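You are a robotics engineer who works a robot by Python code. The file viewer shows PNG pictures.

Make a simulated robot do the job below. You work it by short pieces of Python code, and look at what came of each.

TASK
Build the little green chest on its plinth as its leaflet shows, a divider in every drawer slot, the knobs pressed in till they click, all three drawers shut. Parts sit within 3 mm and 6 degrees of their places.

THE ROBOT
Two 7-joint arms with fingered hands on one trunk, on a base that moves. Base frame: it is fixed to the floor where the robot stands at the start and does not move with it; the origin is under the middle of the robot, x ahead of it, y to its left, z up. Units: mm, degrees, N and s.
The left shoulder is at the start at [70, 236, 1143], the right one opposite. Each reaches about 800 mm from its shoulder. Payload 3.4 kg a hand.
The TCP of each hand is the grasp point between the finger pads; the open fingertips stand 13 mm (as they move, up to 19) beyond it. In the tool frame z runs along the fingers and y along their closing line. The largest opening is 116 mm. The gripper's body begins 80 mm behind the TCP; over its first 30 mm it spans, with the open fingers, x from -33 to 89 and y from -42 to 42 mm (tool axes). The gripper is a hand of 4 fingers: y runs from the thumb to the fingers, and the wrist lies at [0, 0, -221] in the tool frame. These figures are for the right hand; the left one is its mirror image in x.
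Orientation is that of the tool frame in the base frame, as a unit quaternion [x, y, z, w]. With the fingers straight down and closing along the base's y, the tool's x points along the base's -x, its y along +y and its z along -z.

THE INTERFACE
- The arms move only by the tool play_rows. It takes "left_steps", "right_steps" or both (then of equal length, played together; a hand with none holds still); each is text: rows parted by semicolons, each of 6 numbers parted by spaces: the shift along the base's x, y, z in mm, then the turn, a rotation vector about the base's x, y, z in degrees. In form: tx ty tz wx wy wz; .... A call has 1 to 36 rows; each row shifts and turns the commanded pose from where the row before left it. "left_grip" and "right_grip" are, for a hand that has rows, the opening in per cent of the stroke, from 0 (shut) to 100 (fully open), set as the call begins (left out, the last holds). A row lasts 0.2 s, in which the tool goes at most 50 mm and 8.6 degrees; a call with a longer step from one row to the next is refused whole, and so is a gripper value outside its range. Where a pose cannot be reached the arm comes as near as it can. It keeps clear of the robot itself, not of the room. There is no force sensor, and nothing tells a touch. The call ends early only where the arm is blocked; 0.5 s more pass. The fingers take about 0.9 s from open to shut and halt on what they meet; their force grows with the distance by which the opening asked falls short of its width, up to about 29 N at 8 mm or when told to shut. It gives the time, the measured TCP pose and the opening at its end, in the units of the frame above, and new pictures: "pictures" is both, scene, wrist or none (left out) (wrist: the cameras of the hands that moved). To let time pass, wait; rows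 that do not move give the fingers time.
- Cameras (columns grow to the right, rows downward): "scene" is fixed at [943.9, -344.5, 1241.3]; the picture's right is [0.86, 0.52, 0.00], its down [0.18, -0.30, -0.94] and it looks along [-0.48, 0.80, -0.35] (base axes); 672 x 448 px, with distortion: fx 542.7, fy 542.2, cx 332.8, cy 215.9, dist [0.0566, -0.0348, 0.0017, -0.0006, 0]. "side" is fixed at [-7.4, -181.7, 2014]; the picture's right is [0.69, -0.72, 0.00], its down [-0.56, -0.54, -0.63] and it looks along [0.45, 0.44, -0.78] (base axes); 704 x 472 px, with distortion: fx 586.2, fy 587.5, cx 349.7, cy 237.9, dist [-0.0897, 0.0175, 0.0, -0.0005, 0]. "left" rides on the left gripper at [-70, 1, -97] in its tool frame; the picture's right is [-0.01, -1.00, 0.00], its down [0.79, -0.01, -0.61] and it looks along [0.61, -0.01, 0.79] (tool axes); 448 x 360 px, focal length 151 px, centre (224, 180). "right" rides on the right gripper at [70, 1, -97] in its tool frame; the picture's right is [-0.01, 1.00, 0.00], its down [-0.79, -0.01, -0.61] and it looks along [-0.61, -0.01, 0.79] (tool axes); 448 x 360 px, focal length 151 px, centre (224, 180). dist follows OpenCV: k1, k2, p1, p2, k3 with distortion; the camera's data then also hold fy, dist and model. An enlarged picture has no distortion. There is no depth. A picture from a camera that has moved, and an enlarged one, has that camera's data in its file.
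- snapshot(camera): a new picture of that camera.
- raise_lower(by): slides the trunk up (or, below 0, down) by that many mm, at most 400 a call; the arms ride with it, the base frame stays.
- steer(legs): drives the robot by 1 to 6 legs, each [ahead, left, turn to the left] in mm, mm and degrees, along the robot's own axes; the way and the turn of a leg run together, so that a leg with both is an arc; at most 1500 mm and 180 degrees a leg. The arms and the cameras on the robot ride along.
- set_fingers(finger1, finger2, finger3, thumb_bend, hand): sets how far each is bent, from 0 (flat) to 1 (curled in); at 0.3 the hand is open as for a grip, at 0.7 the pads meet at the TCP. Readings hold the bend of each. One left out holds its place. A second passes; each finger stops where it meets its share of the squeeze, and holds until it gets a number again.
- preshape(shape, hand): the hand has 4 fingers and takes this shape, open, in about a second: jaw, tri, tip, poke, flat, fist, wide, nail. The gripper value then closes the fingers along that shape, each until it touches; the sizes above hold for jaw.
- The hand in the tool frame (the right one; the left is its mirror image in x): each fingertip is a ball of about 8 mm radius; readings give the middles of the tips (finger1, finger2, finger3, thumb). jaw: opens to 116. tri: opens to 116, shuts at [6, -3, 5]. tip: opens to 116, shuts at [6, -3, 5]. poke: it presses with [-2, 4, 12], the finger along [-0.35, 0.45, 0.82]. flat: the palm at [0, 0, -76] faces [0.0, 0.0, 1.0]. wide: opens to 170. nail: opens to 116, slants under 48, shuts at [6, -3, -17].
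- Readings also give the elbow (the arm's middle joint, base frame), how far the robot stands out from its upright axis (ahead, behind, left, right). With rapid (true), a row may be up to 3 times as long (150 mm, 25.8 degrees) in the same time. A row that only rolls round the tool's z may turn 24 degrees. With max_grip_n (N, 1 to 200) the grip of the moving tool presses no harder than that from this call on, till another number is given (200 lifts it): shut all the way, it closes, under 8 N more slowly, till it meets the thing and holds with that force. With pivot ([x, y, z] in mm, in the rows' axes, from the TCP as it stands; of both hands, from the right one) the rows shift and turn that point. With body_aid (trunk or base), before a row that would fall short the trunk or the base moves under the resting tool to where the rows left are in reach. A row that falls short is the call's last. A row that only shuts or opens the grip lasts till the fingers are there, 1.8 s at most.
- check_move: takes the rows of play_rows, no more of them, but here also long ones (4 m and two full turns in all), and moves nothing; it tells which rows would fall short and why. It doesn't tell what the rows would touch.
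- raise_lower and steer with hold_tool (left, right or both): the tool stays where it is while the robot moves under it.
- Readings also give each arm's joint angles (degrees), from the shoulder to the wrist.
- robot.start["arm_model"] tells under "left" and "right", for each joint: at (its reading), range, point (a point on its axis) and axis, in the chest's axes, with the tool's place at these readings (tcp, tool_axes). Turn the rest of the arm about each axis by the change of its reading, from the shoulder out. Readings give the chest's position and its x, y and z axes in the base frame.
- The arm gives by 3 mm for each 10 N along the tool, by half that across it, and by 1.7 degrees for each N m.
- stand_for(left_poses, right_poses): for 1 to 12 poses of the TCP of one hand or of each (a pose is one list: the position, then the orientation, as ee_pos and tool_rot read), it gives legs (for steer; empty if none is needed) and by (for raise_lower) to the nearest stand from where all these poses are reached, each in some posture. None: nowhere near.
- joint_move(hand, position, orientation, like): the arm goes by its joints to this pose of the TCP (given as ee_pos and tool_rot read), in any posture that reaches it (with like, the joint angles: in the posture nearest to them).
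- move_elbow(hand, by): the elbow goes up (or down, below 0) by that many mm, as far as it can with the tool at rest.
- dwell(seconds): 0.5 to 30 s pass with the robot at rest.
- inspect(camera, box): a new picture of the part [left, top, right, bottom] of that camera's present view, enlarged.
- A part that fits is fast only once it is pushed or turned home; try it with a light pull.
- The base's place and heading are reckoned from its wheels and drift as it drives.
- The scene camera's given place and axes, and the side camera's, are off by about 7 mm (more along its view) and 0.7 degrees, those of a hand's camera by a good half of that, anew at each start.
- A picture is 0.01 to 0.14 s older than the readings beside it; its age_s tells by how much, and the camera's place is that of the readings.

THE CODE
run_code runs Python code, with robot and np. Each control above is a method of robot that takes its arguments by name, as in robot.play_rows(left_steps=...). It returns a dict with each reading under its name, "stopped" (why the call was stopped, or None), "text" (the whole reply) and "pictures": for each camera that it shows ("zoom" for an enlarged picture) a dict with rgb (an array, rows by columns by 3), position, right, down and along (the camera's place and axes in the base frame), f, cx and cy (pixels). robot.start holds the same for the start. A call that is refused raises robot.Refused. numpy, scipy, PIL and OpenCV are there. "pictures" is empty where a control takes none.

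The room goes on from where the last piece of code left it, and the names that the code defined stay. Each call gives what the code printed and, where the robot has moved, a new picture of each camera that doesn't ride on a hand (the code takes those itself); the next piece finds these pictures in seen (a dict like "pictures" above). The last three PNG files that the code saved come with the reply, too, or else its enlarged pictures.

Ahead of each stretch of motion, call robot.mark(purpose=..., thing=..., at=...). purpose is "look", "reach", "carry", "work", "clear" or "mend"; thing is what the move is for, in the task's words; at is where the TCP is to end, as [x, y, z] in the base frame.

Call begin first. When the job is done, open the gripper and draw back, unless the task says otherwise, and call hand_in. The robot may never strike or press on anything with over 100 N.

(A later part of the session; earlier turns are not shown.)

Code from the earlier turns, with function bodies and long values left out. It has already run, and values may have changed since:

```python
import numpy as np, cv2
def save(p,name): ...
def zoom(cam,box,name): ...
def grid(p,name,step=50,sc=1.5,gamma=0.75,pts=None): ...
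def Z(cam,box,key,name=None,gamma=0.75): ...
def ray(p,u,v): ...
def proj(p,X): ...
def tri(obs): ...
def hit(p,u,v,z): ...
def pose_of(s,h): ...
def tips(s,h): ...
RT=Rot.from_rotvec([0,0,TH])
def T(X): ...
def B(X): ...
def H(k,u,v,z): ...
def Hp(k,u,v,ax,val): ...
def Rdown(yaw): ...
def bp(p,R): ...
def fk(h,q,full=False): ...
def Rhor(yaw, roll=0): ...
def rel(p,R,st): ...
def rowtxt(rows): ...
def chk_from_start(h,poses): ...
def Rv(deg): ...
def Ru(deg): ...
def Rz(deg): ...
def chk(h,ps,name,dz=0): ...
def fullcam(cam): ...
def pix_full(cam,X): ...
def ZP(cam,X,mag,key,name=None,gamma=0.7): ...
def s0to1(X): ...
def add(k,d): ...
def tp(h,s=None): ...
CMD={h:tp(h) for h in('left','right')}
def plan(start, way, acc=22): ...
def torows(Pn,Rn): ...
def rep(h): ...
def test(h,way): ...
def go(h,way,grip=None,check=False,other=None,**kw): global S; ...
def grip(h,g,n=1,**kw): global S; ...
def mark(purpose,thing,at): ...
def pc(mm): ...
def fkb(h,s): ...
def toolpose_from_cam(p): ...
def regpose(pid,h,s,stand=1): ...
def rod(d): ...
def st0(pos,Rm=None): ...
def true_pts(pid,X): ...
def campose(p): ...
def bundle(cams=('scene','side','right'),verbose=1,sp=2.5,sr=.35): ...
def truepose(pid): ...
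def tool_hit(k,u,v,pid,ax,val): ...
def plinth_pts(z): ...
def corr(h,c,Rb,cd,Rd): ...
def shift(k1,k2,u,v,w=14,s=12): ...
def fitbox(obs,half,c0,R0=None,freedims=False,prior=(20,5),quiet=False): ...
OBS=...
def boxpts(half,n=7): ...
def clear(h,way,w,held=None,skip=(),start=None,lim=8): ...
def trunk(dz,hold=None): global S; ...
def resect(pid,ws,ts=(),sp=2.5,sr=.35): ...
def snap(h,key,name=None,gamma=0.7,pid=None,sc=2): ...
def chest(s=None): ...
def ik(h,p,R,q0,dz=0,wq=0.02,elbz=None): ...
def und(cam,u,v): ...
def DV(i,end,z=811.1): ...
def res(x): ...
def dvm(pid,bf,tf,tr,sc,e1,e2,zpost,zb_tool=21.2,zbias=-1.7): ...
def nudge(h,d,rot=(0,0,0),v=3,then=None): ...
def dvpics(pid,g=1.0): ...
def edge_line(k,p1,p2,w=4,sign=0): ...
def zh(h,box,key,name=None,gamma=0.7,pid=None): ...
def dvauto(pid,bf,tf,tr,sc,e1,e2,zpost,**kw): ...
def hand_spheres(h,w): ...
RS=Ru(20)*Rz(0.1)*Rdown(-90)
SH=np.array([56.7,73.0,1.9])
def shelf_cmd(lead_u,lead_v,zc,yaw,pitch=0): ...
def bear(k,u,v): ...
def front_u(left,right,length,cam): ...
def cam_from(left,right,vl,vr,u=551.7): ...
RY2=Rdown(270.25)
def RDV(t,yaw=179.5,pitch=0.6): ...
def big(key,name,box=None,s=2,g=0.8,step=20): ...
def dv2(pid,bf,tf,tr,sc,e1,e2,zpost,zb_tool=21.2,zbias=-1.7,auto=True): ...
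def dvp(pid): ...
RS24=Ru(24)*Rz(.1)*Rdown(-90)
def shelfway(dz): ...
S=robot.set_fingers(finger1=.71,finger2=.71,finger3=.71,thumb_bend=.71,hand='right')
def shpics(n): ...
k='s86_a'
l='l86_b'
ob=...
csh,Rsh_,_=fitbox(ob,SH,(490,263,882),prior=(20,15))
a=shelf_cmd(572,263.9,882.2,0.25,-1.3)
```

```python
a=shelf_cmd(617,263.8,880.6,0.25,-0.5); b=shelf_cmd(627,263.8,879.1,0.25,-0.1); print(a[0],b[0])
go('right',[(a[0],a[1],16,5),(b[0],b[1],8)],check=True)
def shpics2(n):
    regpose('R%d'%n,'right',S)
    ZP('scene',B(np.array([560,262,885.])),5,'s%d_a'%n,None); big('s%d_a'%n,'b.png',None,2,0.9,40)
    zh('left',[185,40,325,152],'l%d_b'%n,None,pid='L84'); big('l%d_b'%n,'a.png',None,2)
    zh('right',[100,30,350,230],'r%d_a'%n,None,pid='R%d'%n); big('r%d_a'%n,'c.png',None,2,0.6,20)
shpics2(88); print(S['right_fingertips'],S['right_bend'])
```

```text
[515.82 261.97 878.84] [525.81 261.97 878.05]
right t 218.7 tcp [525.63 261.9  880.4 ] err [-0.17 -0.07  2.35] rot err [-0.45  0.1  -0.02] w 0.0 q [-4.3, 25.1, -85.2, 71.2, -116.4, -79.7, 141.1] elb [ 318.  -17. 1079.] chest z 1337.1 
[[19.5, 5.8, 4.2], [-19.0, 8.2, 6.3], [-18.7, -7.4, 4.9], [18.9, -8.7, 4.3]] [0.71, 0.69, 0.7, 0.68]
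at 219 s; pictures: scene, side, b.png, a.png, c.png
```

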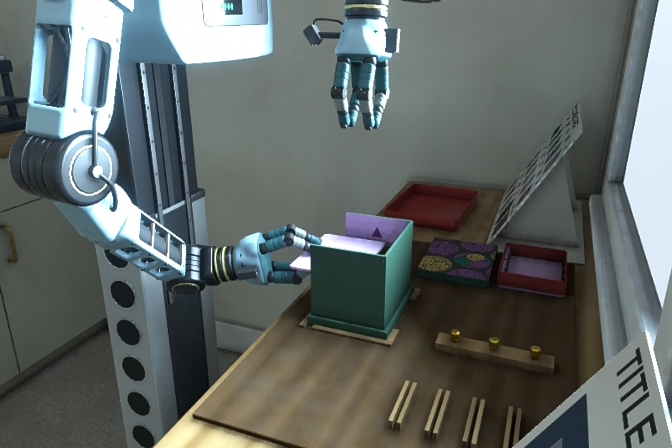

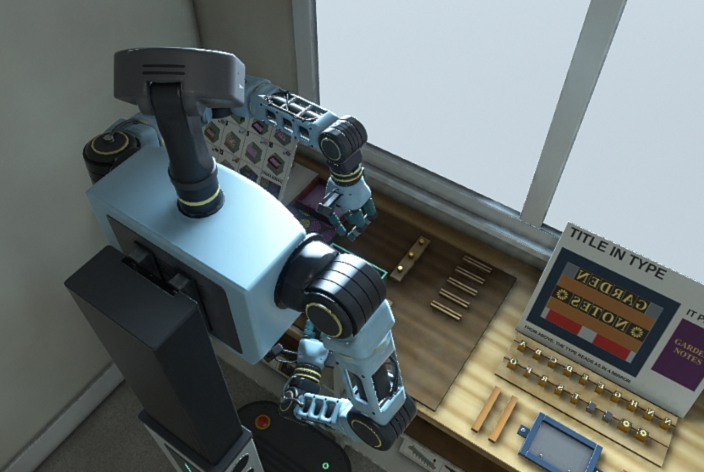

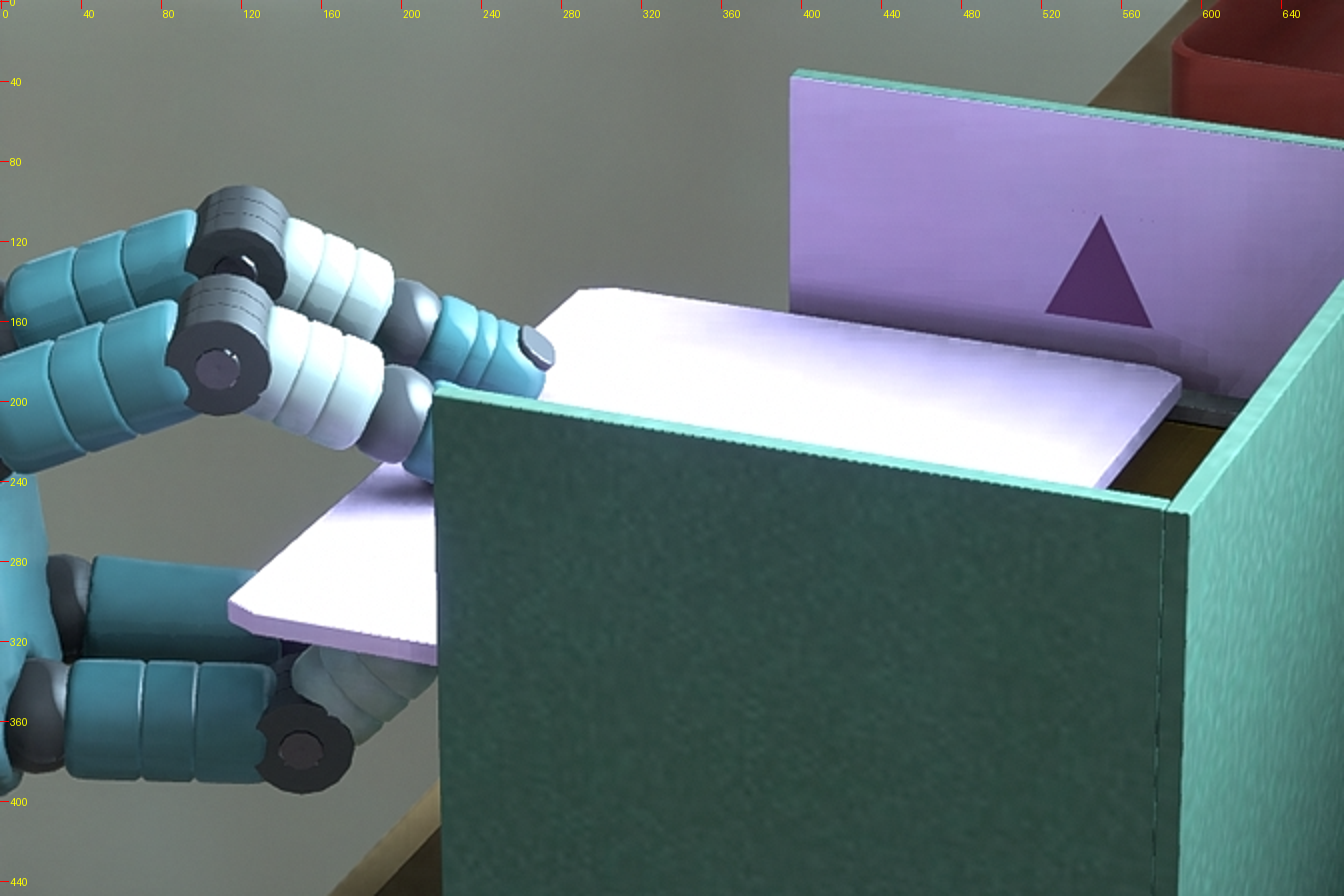

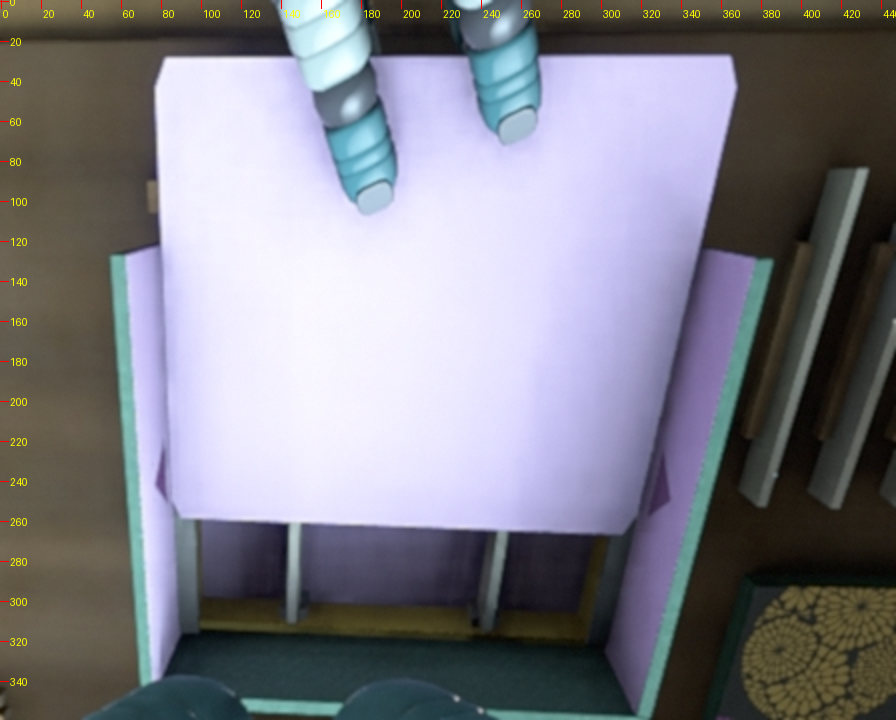

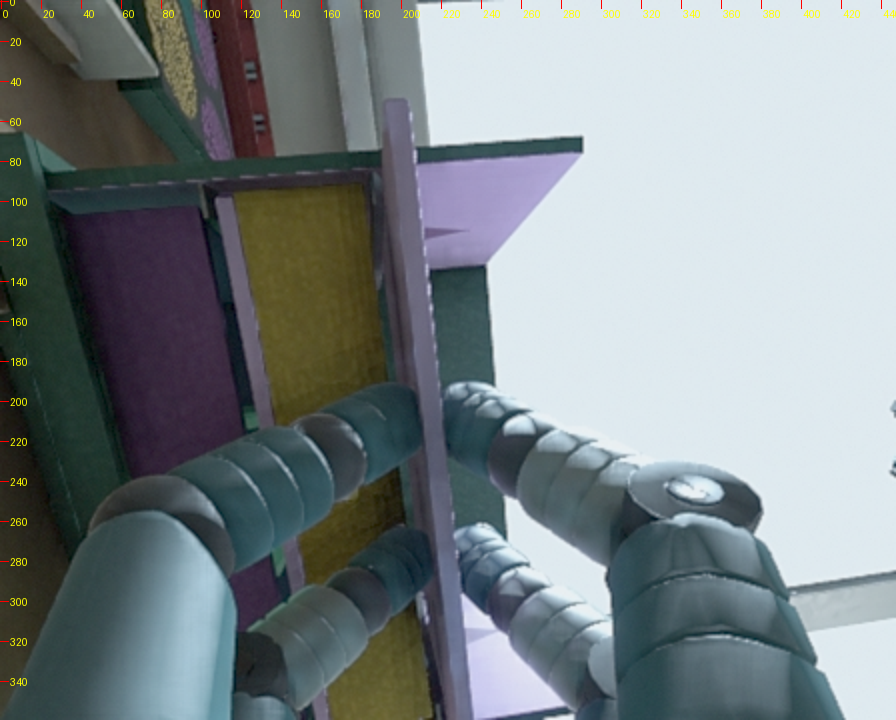

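```python
p,R=CMD['right']
mark('work','shelf',(533,278,889))
go('right',[(p+[0,0,-1.2],R,4)],grip=5.9)
print(S['right_fingertips'])
tipo=R.apply([-19,-13,4.7]); print(tipo, R.apply([19,-13,4.7]),R.apply([-19,13,4.7]))
shpics2(89)
```

```text
right t 219.4 tcp [526.21 262.92 878.4 ] err [0.4  0.95 1.55] rot err [-0.51  0.15 -0.06] w 6.7 q [-4.2, 24.8, -85.2, 70.6, -116.4, -79.8, 141.4] elb [ 318.  -17. 1077.] chest z 1337.1 
[[18.7, 10.4, 5.4], [-18.8, 12.7, 6.3], [-19.1, -11.5, 4.4], [19.3, -13.3, 3.7]]
[ 13.23 -14.25 -13.19] [ -1.37  20.76 -10.92] [  9.97 -17.27  12.43]
at 219 s; pictures: scene, side, b.png, a.png, c.png
```

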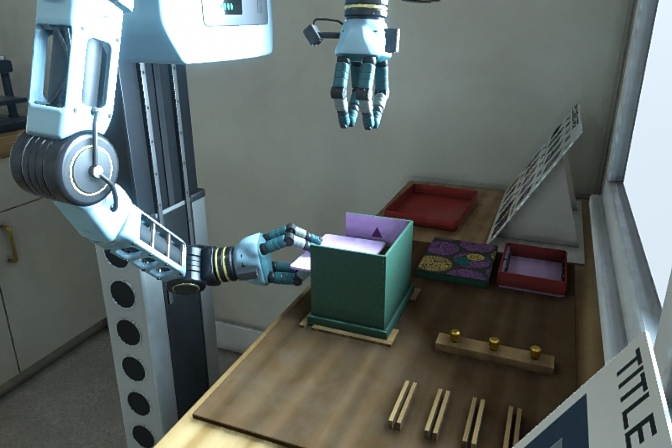

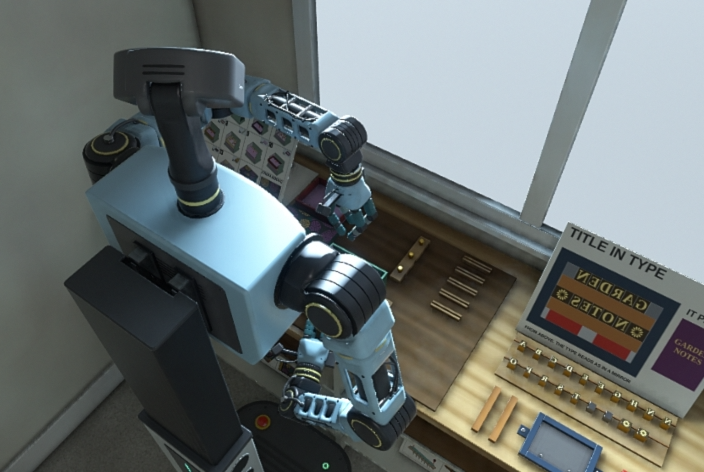

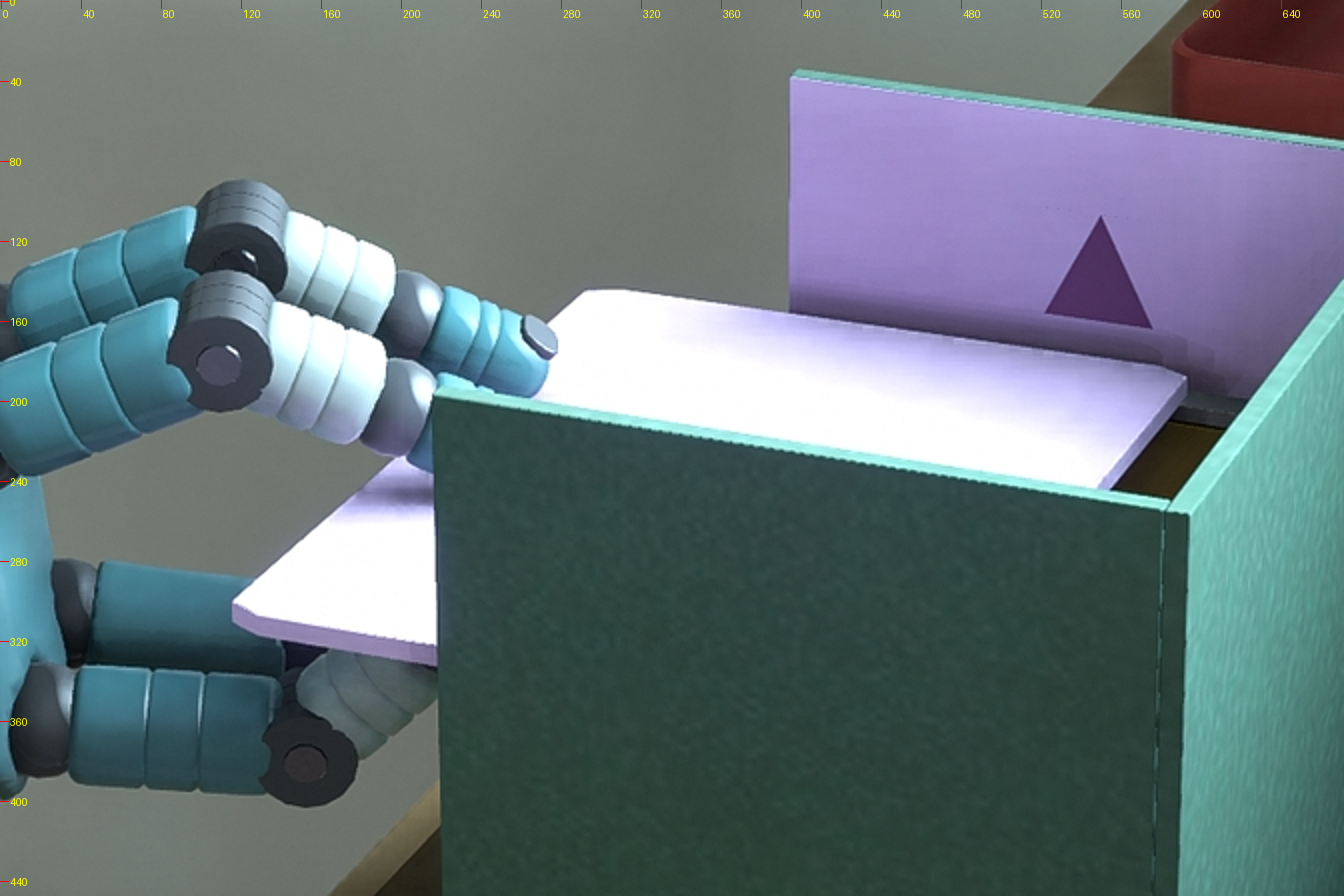

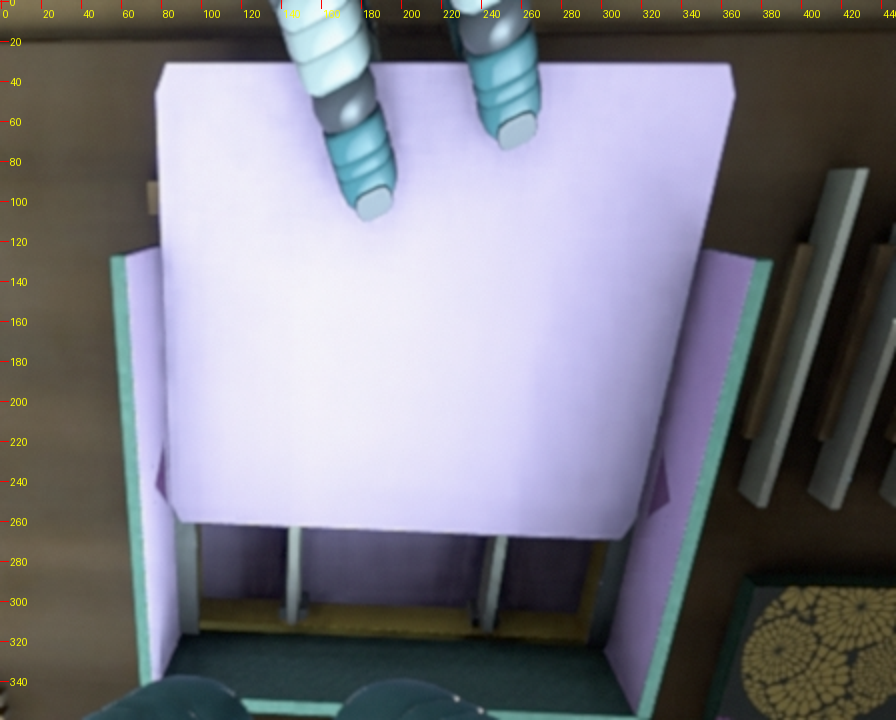

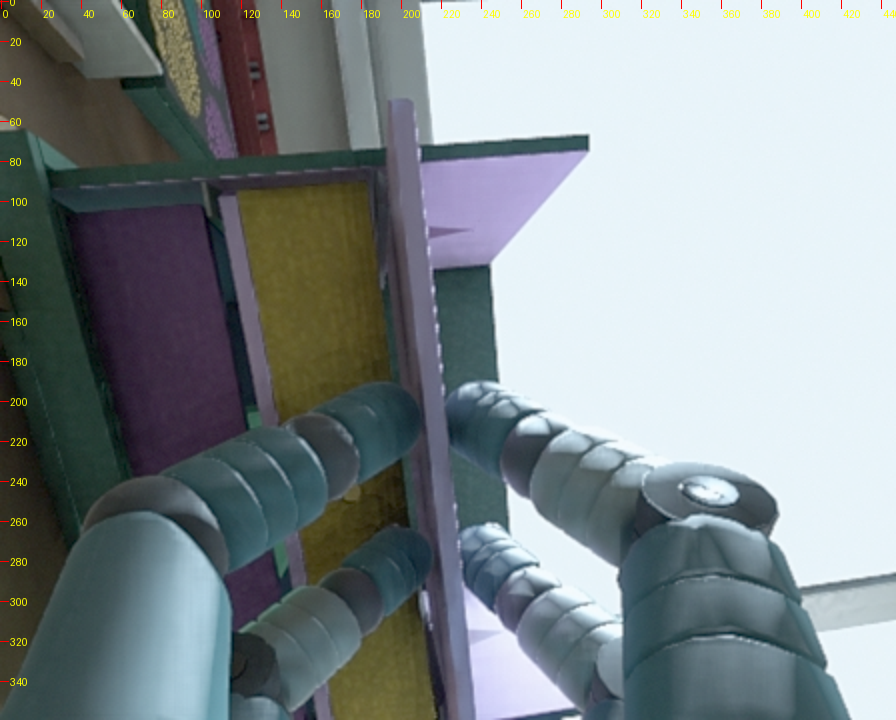

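```python
print(H('l89_b',220,30.5,880))
p,R=CMD['right']
way=[(p+[-39,0,0],R,22,2),(p+[-39,15.5,13.2],R,18,2),(np.array([500,p[1]+15.5,p[2]+13.2]),R,9,1),(np.array([524,p[1]+15.5,p[2]+13.2]),R,12,1),(np.array([530.5,p[1]+15.5,p[2]+13.2]),R,4)]
go('right',way,check=True)
shpics2(90)
```

```text
[512.54 263.68 880.  ]
right t 221.7 tcp [530.57 279.03 893.2 ] err [0.07 1.55 3.15] rot err [-0.51  0.15 -0.06] w 10.1 q [-3.9, 24.7, -85.0, 74.5, -115.6, -77.7, 137.9] elb [ 320.  -14. 1075.] chest z 1337.1
at 222 s; pictures: scene, side, b.png, a.png, c.png
```

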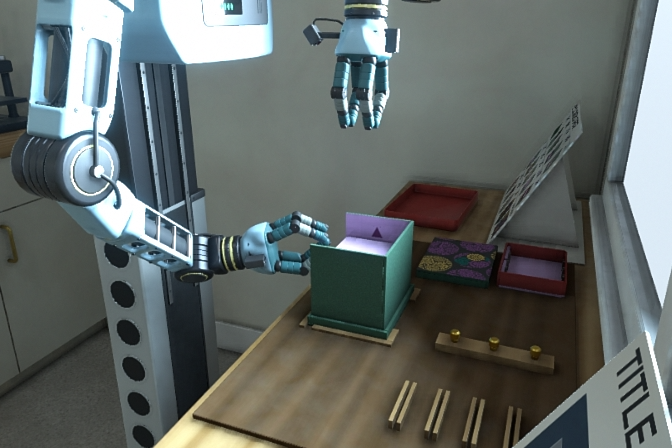

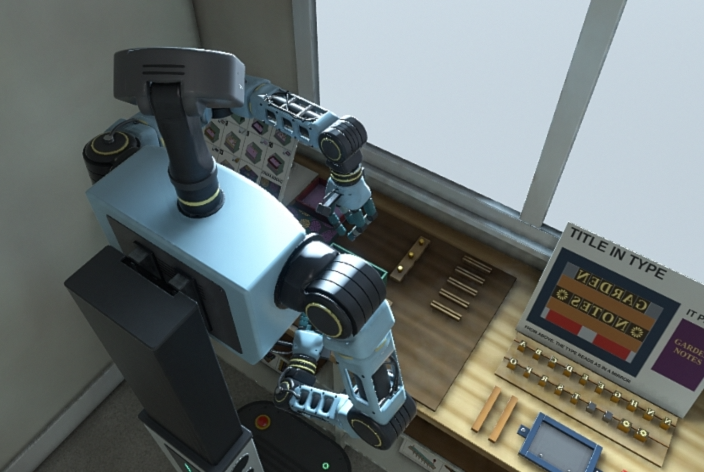

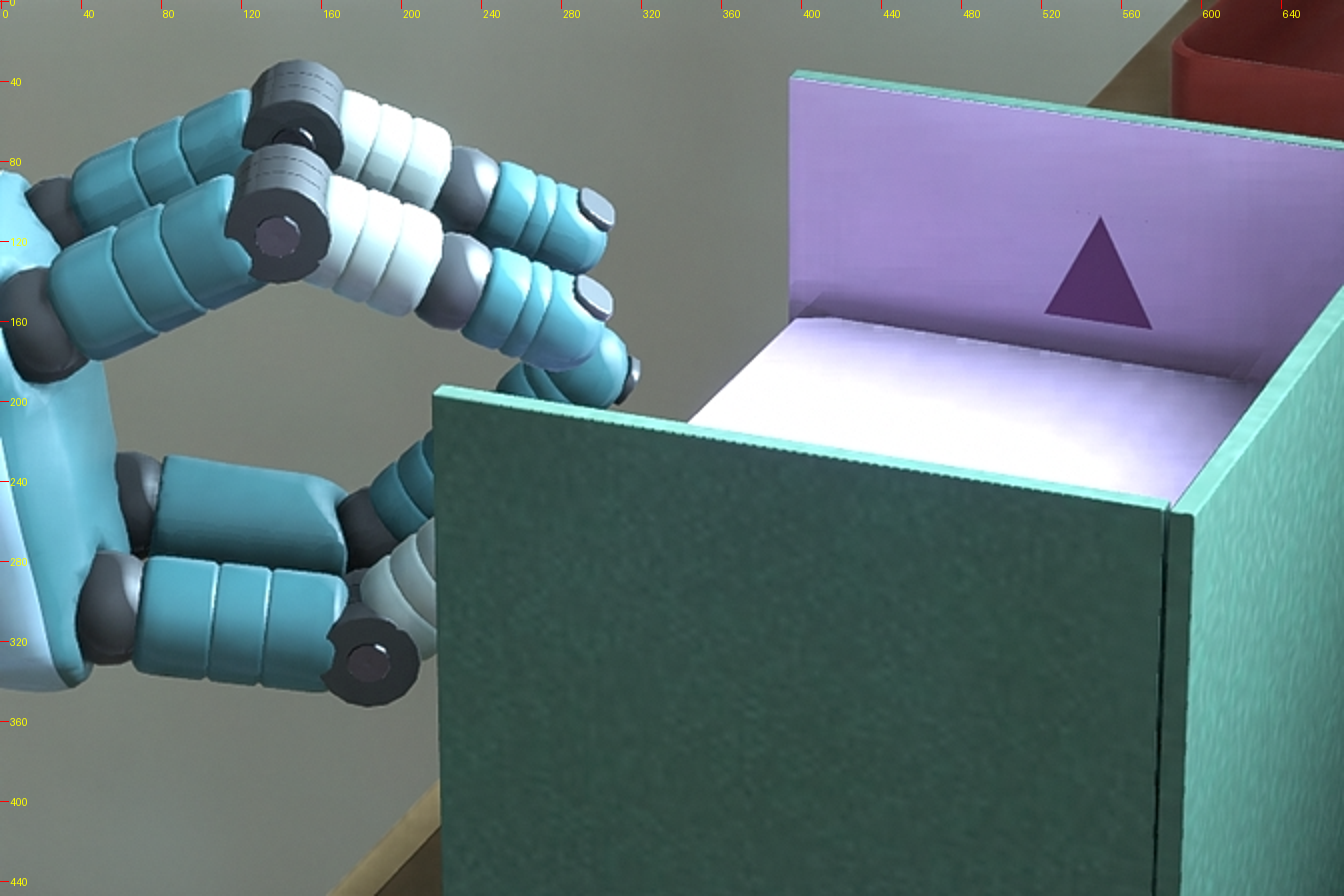

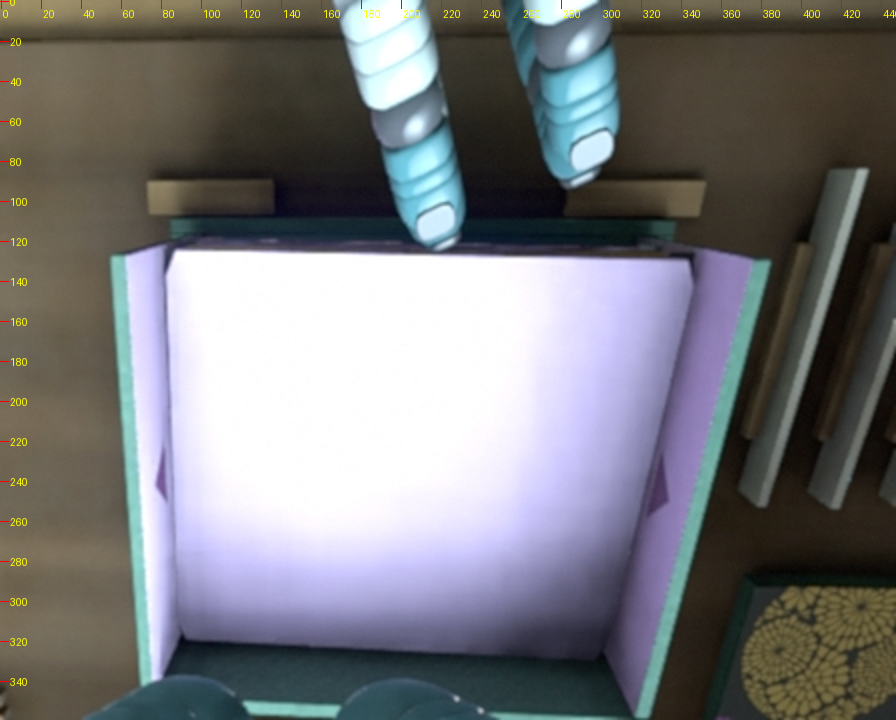

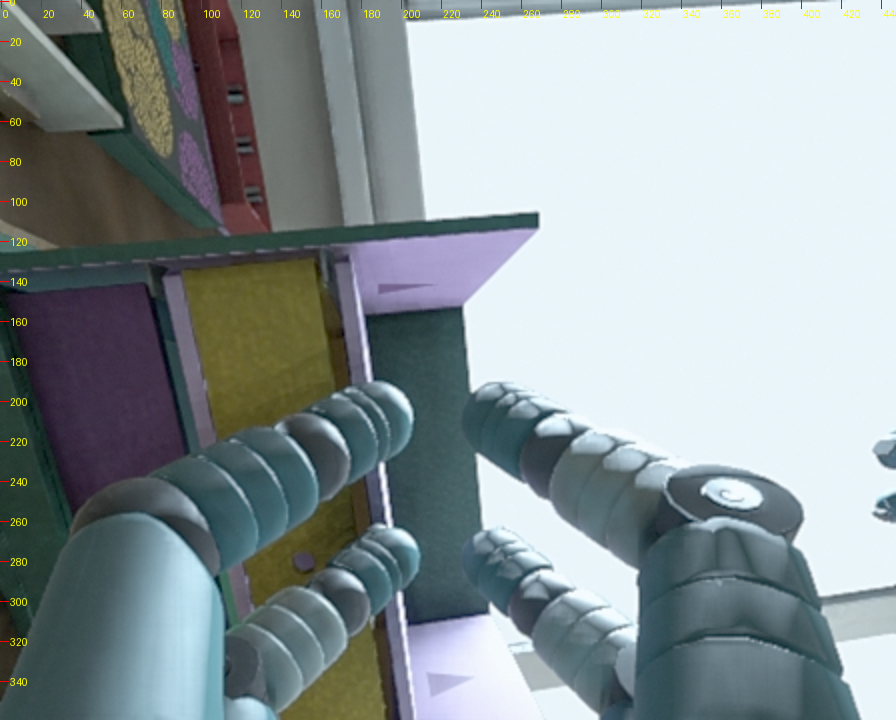

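```python
print(H('l90_b',100,124.7,880),H('l90_b',335,128.3,880))
OBS['yellowIn']=([553,191,841.6],[667,335.5,880])
p,R=CMD['right']
mark('clear','shelf',(500,20,865))
RPK=Rv(-80)*RS
way=[(p+[-42,-12,0],R,30,20),((478,150,885),Rv(-90)*RS24,48,50),((500,20,865),RPK,48)]
clear('right',way,10,lim=20)
go('right',way,check=True)
```

```text
[552.35 201.83 880.  ] [552.93 329.82 880.  ]
8 rows; close: ['hand-yellowIn 0.7 @0%']
right t 224.2 tcp [500.87  20.93 866.6 ] err [0.87 0.93 1.6 ] rot err [-0.03  0.16  0.25] w 10.1 q [-8.5, 63.4, -85.8, 88.8, -107.7, -76.2, 157.4] elb [ 313. -162. 1192.] chest z 1336.6
at 224 s; pictures: scene, side
```

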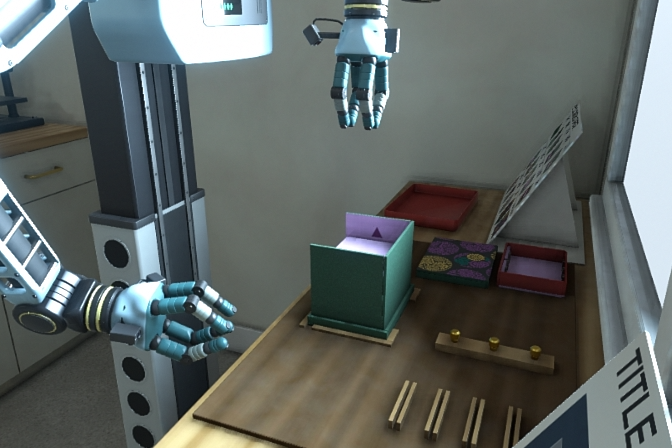

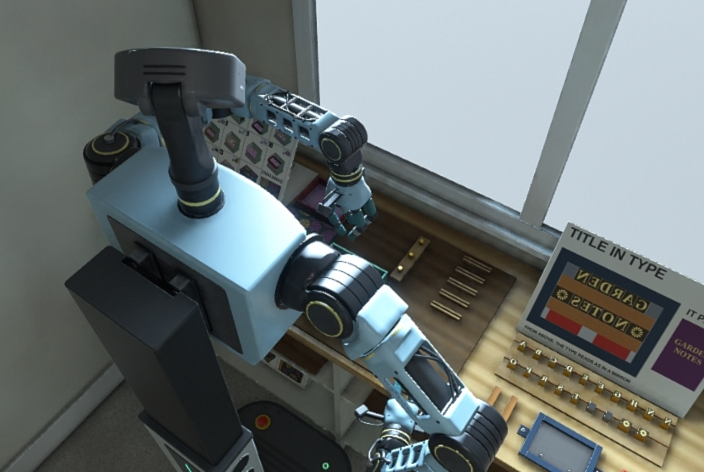

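```python
mark('reach','red drawer',(865.2,497,815))
trunk(-150,hold='right')
print(RY2.as_matrix().round(3), Rdown(270).as_matrix().round(3))
ZP('side',B(np.array([840,497,810.])),6,'sd91',None); big('sd91','a.png',None,2,0.7,40)
ZP('scene',B(np.array([840,497,810.])),6,'sc91',None); big('sc91','b.png',None,2,0.7,40)
for X in ([808.6,425,816.3],[921.7,425,816.3],[808.6,569,816.3],[921.7,569,816.3],[793.5,408,803.3],[793.5,578,803.3]): print(X,proj('sd91',B(np.array(X))).round(0),proj('sc91',B(np.array(X))).round(0))
```

```text
left t 226.9 tcp [609.59 244.3  961.2 ] err [-0.41 -1.7   1.2 ] rot err [-0.04  0.11 -0.2 ] w 8.1 q [85.8, 11.6, -87.7, 106.2, 86.6, -86.4, 3.8] elb [ 601.  574. 1170.] chest z 1188.9 
right t 226.9 tcp [499.68  20.52 867.8 ] err [-0.32  0.52  2.8 ] rot err [-0.1   0.21  0.07] w 10.1 q [-8.5, 92.1, -89.6, 126.4, -105.4, -77.4, 147.5] elb [ 331. -201. 1171.] chest z 1188.9 
[[-0.  1.  0.]
 [ 1.  0. -0.]
 [-0.  0. -1.]] [[ 0.  1.  0.]
 [ 1. -0. -0.]
 [-0.  0. -1.]]
[808.6, 425, 816.3] [440. 335.] [209. 284.]
[921.7, 425, 816.3] [577. 187.] [620. 349.]
[808.6, 569, 816.3] [191. 204.] [260. 107.]
[921.7, 569, 816.3] [332.  65.] [624. 157.]
[793.5, 408, 803.3] [451. 390.] [145. 339.]
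[793.5, 578, 803.3] [158. 234.] [212. 126.]
at 227 s; pictures: scene, side, a.png, b.png
```

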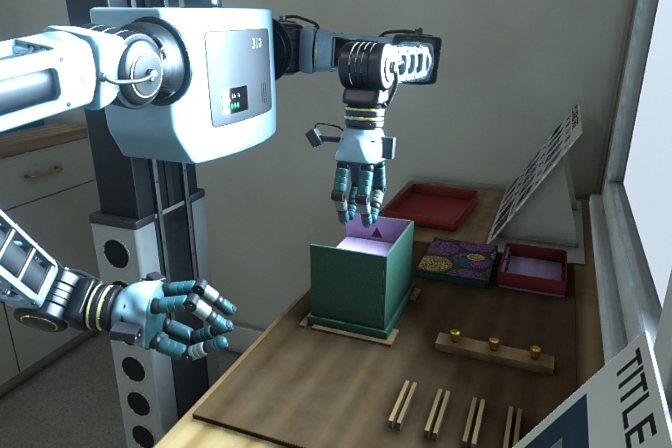

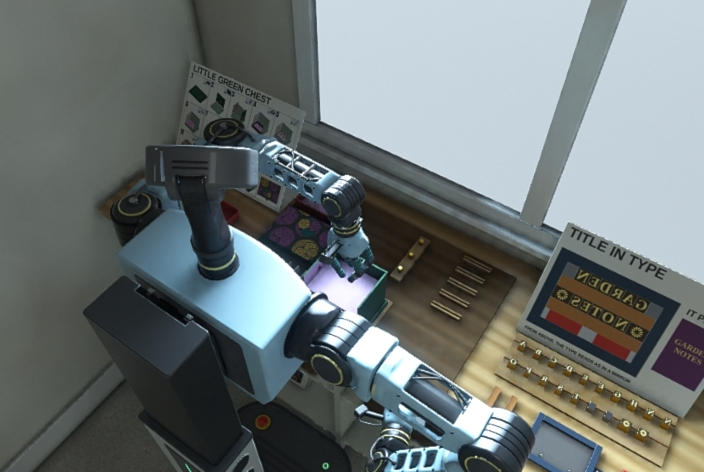

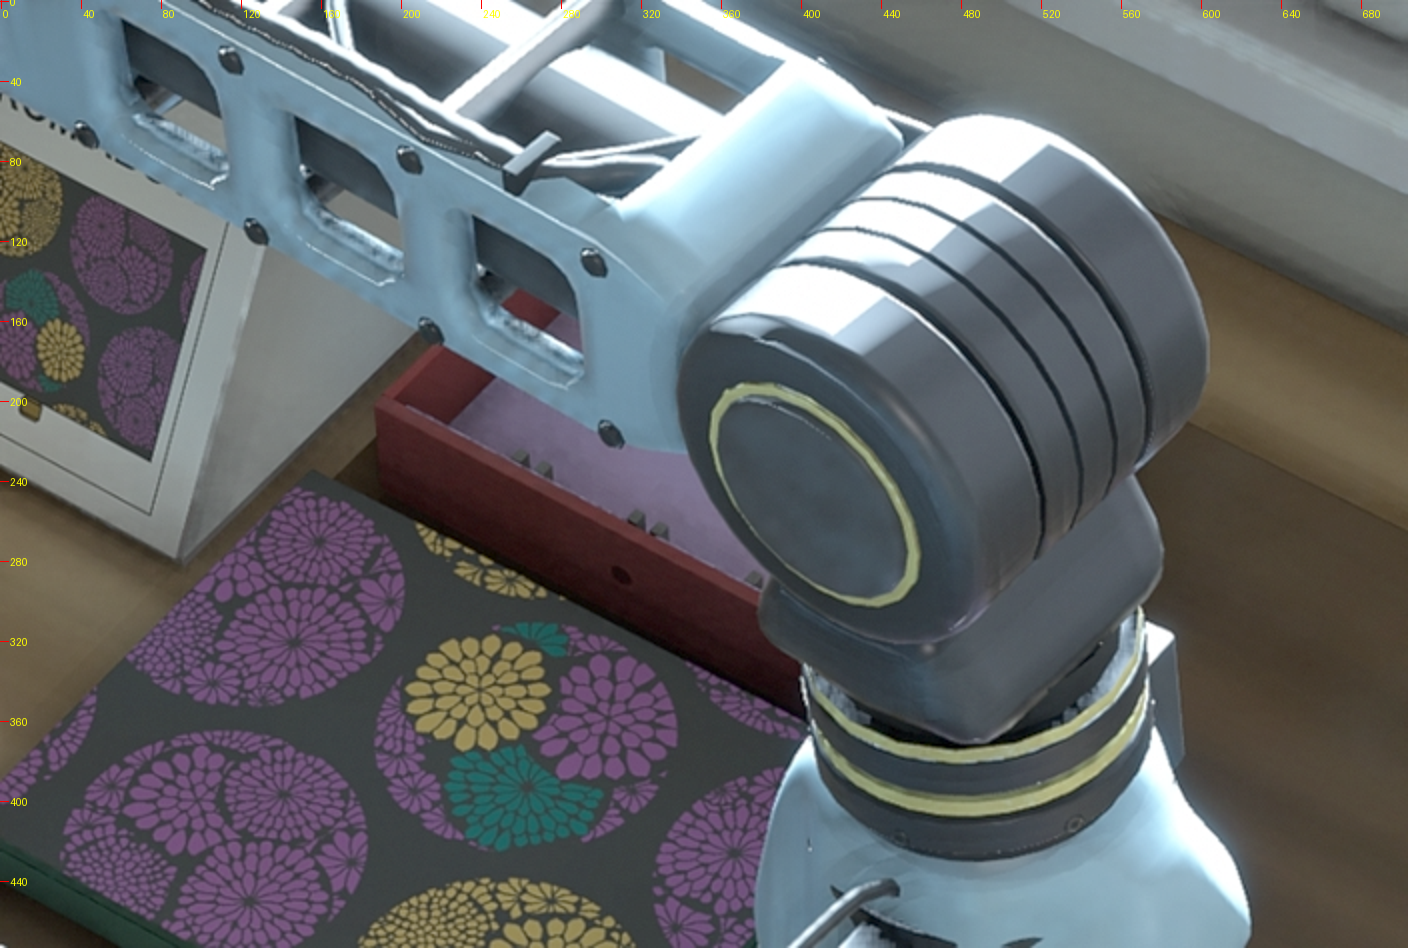

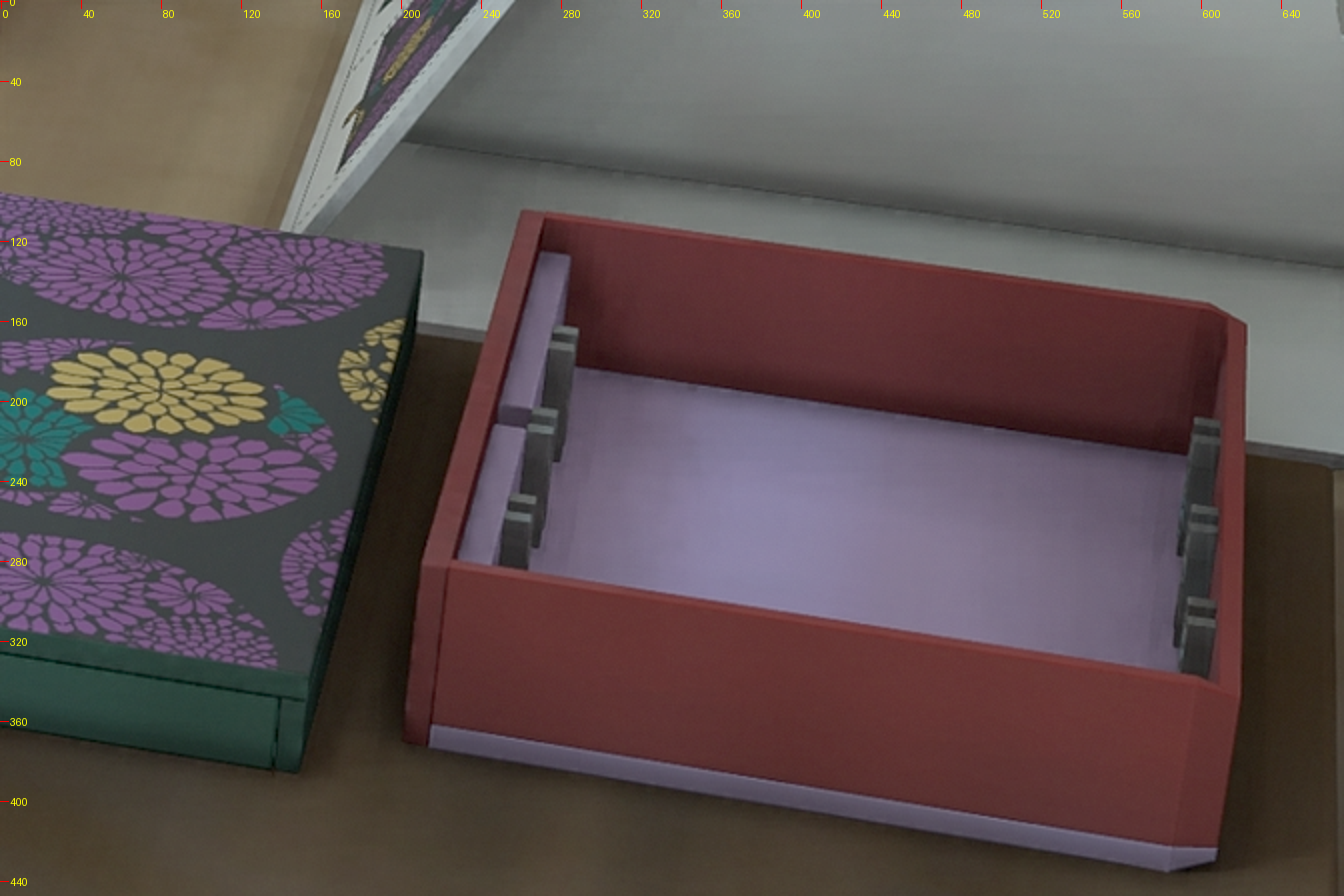

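```python
print('lid',H('sc91',153,337,803.3),H('sc91',211,125,803.3),H('sd91',156,234,803.3))
print('red',H('sc91',211,281,816.3),H('sc91',260,105,816.3),H('sc91',619,347,816.3),H('sc91',623,162,816.3),H('sd91',187,202,816.3))
print('leaflet foot',H('sd91',90,281,780))
ZP('scene',B(np.array([880,580,1090.])),6,'scL',None); big('scL','a.png',None,1,0.7,40)
ZP('side',B(np.array([880,580,1090.])),6,'sdL',None); big('sdL','b.png',None,1,0.7,40)
RY=Rdown(270)
wayL=[((680,330,975),Rdown(215),48,50),((850,485,905),RY,48,30),((865.2,497,845),RY,30)]
test('left',wayL); clear('left',wayL,122,lim=25)
print(ik('left',B(np.array([865.2,497,815])),RT*RY,np.array(S['left_joint angles'])))
```

```text
lid [795.6  410.32 803.3 ] [793.02 578.48 803.3 ] [792.94 578.69 803.3 ]
red [809.01 427.33 816.3 ] [808.58 570.43 816.3 ] [921.51 426.17 816.3 ] [921.38 564.64 816.3 ] [808.59 571.17 816.3 ]
leaflet foot [766.91 600.39 780.  ]
14 rows
every row is in reach
14 rows; close: ['hand-sideL 19.4 @10%', 'hand-red 18.4 @100%', 'hand-leaflet2 19.0 @100%']
(array([ 73.,  53., -92.,  81.,  82., -72.,  38.]), 0.0, array([ 508.,  744., 1133.]))
at 227 s; pictures: scene, side, a.png, b.png
```

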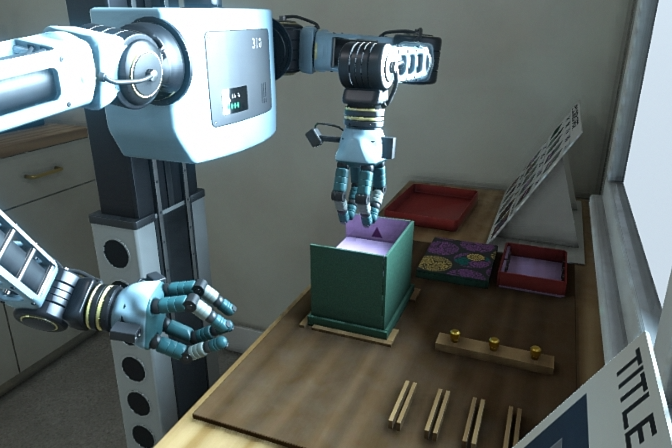

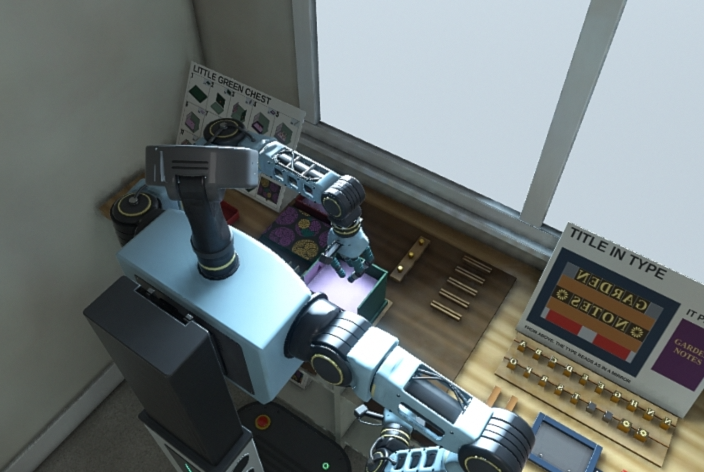

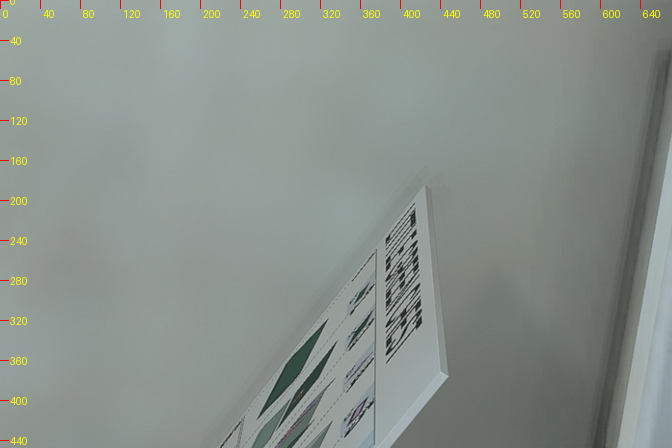

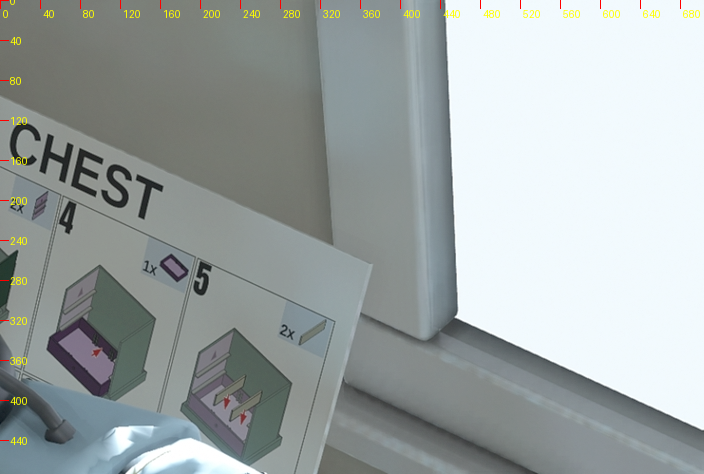

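```python
def tri2(obs):
    A=np.zeros((3,3)); b=np.zeros(3)
    for k,u,v in obs:
        o,d=ray(k,u,v); d=d/np.linalg.norm(d); M=np.eye(3)-np.outer(d,d); A+=M; b+=M@o
    X=np.linalg.solve(A,b); return T(X),[(proj(k,X)-[u,v]).round(1).tolist() for k,u,v in obs]
top,_=tri2([('scL',441,371),('sdL',371,264)]); print(top,_)
foot=np.array([766.9,600.4,780.])
def segd(a,b,c,d):
    t=np.linspace(0,1,60)[:,None]; return np.min(np.linalg.norm((a+(b-a)*t)[:,None]-(c+(d-c)*t)[None],axis=2))
for z in (815,860,905):
  for elb in (None,-150,0):
    q,e,el=ik('left',B(np.array([865.2,497,z])),RT*RY,np.array(S['left_joint angles']),elbz=elb)
    print(z,q,T(el).round(0),'forearm axis to leaflet edge',segd(T(el),np.array([865.2,497,z+221.]),foot,top).round(0))
```

```text
[ 915.36  599.62 1044.04] [[-0.8, 0.7], [0.2, -0.7]]
815 [ 73.  53. -92.  81.  82. -72.  38.] [ 622.  652. 1133.] forearm axis to leaflet edge 109.0
815 [ 47.  48. -55.  81.  63. -87.  34.] [ 600.  644. 1067.] forearm axis to leaflet edge 109.0
815 [  88.   51. -115.   81.   93.  -64.   39.] [ 635.  645. 1170.] forearm axis to leaflet edge 109.0
860 [ 77.  56. -91.  85.  84. -78.  39.] [ 618.  662. 1150.] forearm axis to leaflet edge 120.0
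860 [ 47.  48. -47.  85.  62. -95.  34.] [ 599.  645. 1069.] forearm axis to leaflet edge 120.0
860 [  88.   55. -107.   85.   91.  -72.   39.] [ 624.  658. 1176.] forearm axis to leaflet edge 120.0
905 [ 81.  57. -89.  88.  86. -83.  40.] [ 615.  667. 1165.] forearm axis to leaflet edge 140.0
905 [  47.   47.  -40.   88.   61. -103.   34.] [ 603.  642. 1071.] forearm axis to leaflet edge 139.0
905 [ 88.  57. -99.  88.  90. -80.  40.] [ 618.  666. 1181.] forearm axis to leaflet edge 141.0
at 227 s; pictures: none, as the robot has not moved
```

```python
OBS['leaflet']=([765,595,780],[950,1050,900]); OBS['leaflet2']=([825,595,900],[950,1050,1050]); OBS['lid']=([664,408,786],[795,579,803.3]); OBS['red']=([808.6,426.5,786],[921.7,571,816.3])
wayL=[((680,330,975),Rdown(215),48,50),((852,488,900),RY,48,30),((865.2,498,838),RY,30)]
go('left',wayL,grip=72.5,check=True,max_grip_n=200)
regpose('L92','left',S); print(S['left_fingertips'])
ZP('scene',B(np.array([860,497,820.])),6,'sc92',None); big('sc92','b.png',None,2,0.7,40)
zh('left',[100,40,350,300],'l92_a',None,pid='L92'); big('l92_a','a.png',None,2,0.7,20)
```

```text
left t 230.5 tcp [863.16 495.12 838.5 ] err [-2.04 -2.88  0.5 ] rot err [-0.07  0.09 -0.13] w 123.2 q [74.6, 20.0, -86.9, 48.1, 80.7, -78.8, 28.2] elb [ 586.  616. 1125.] chest z 1194.4 
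[[-18.8, 68.5, 3.2], [19.2, 69.1, 3.0], [18.9, -69.7, 3.0], [-19.8, -69.9, 3.0]]
at 230 s; pictures: scene, side, b.png, a.png
```

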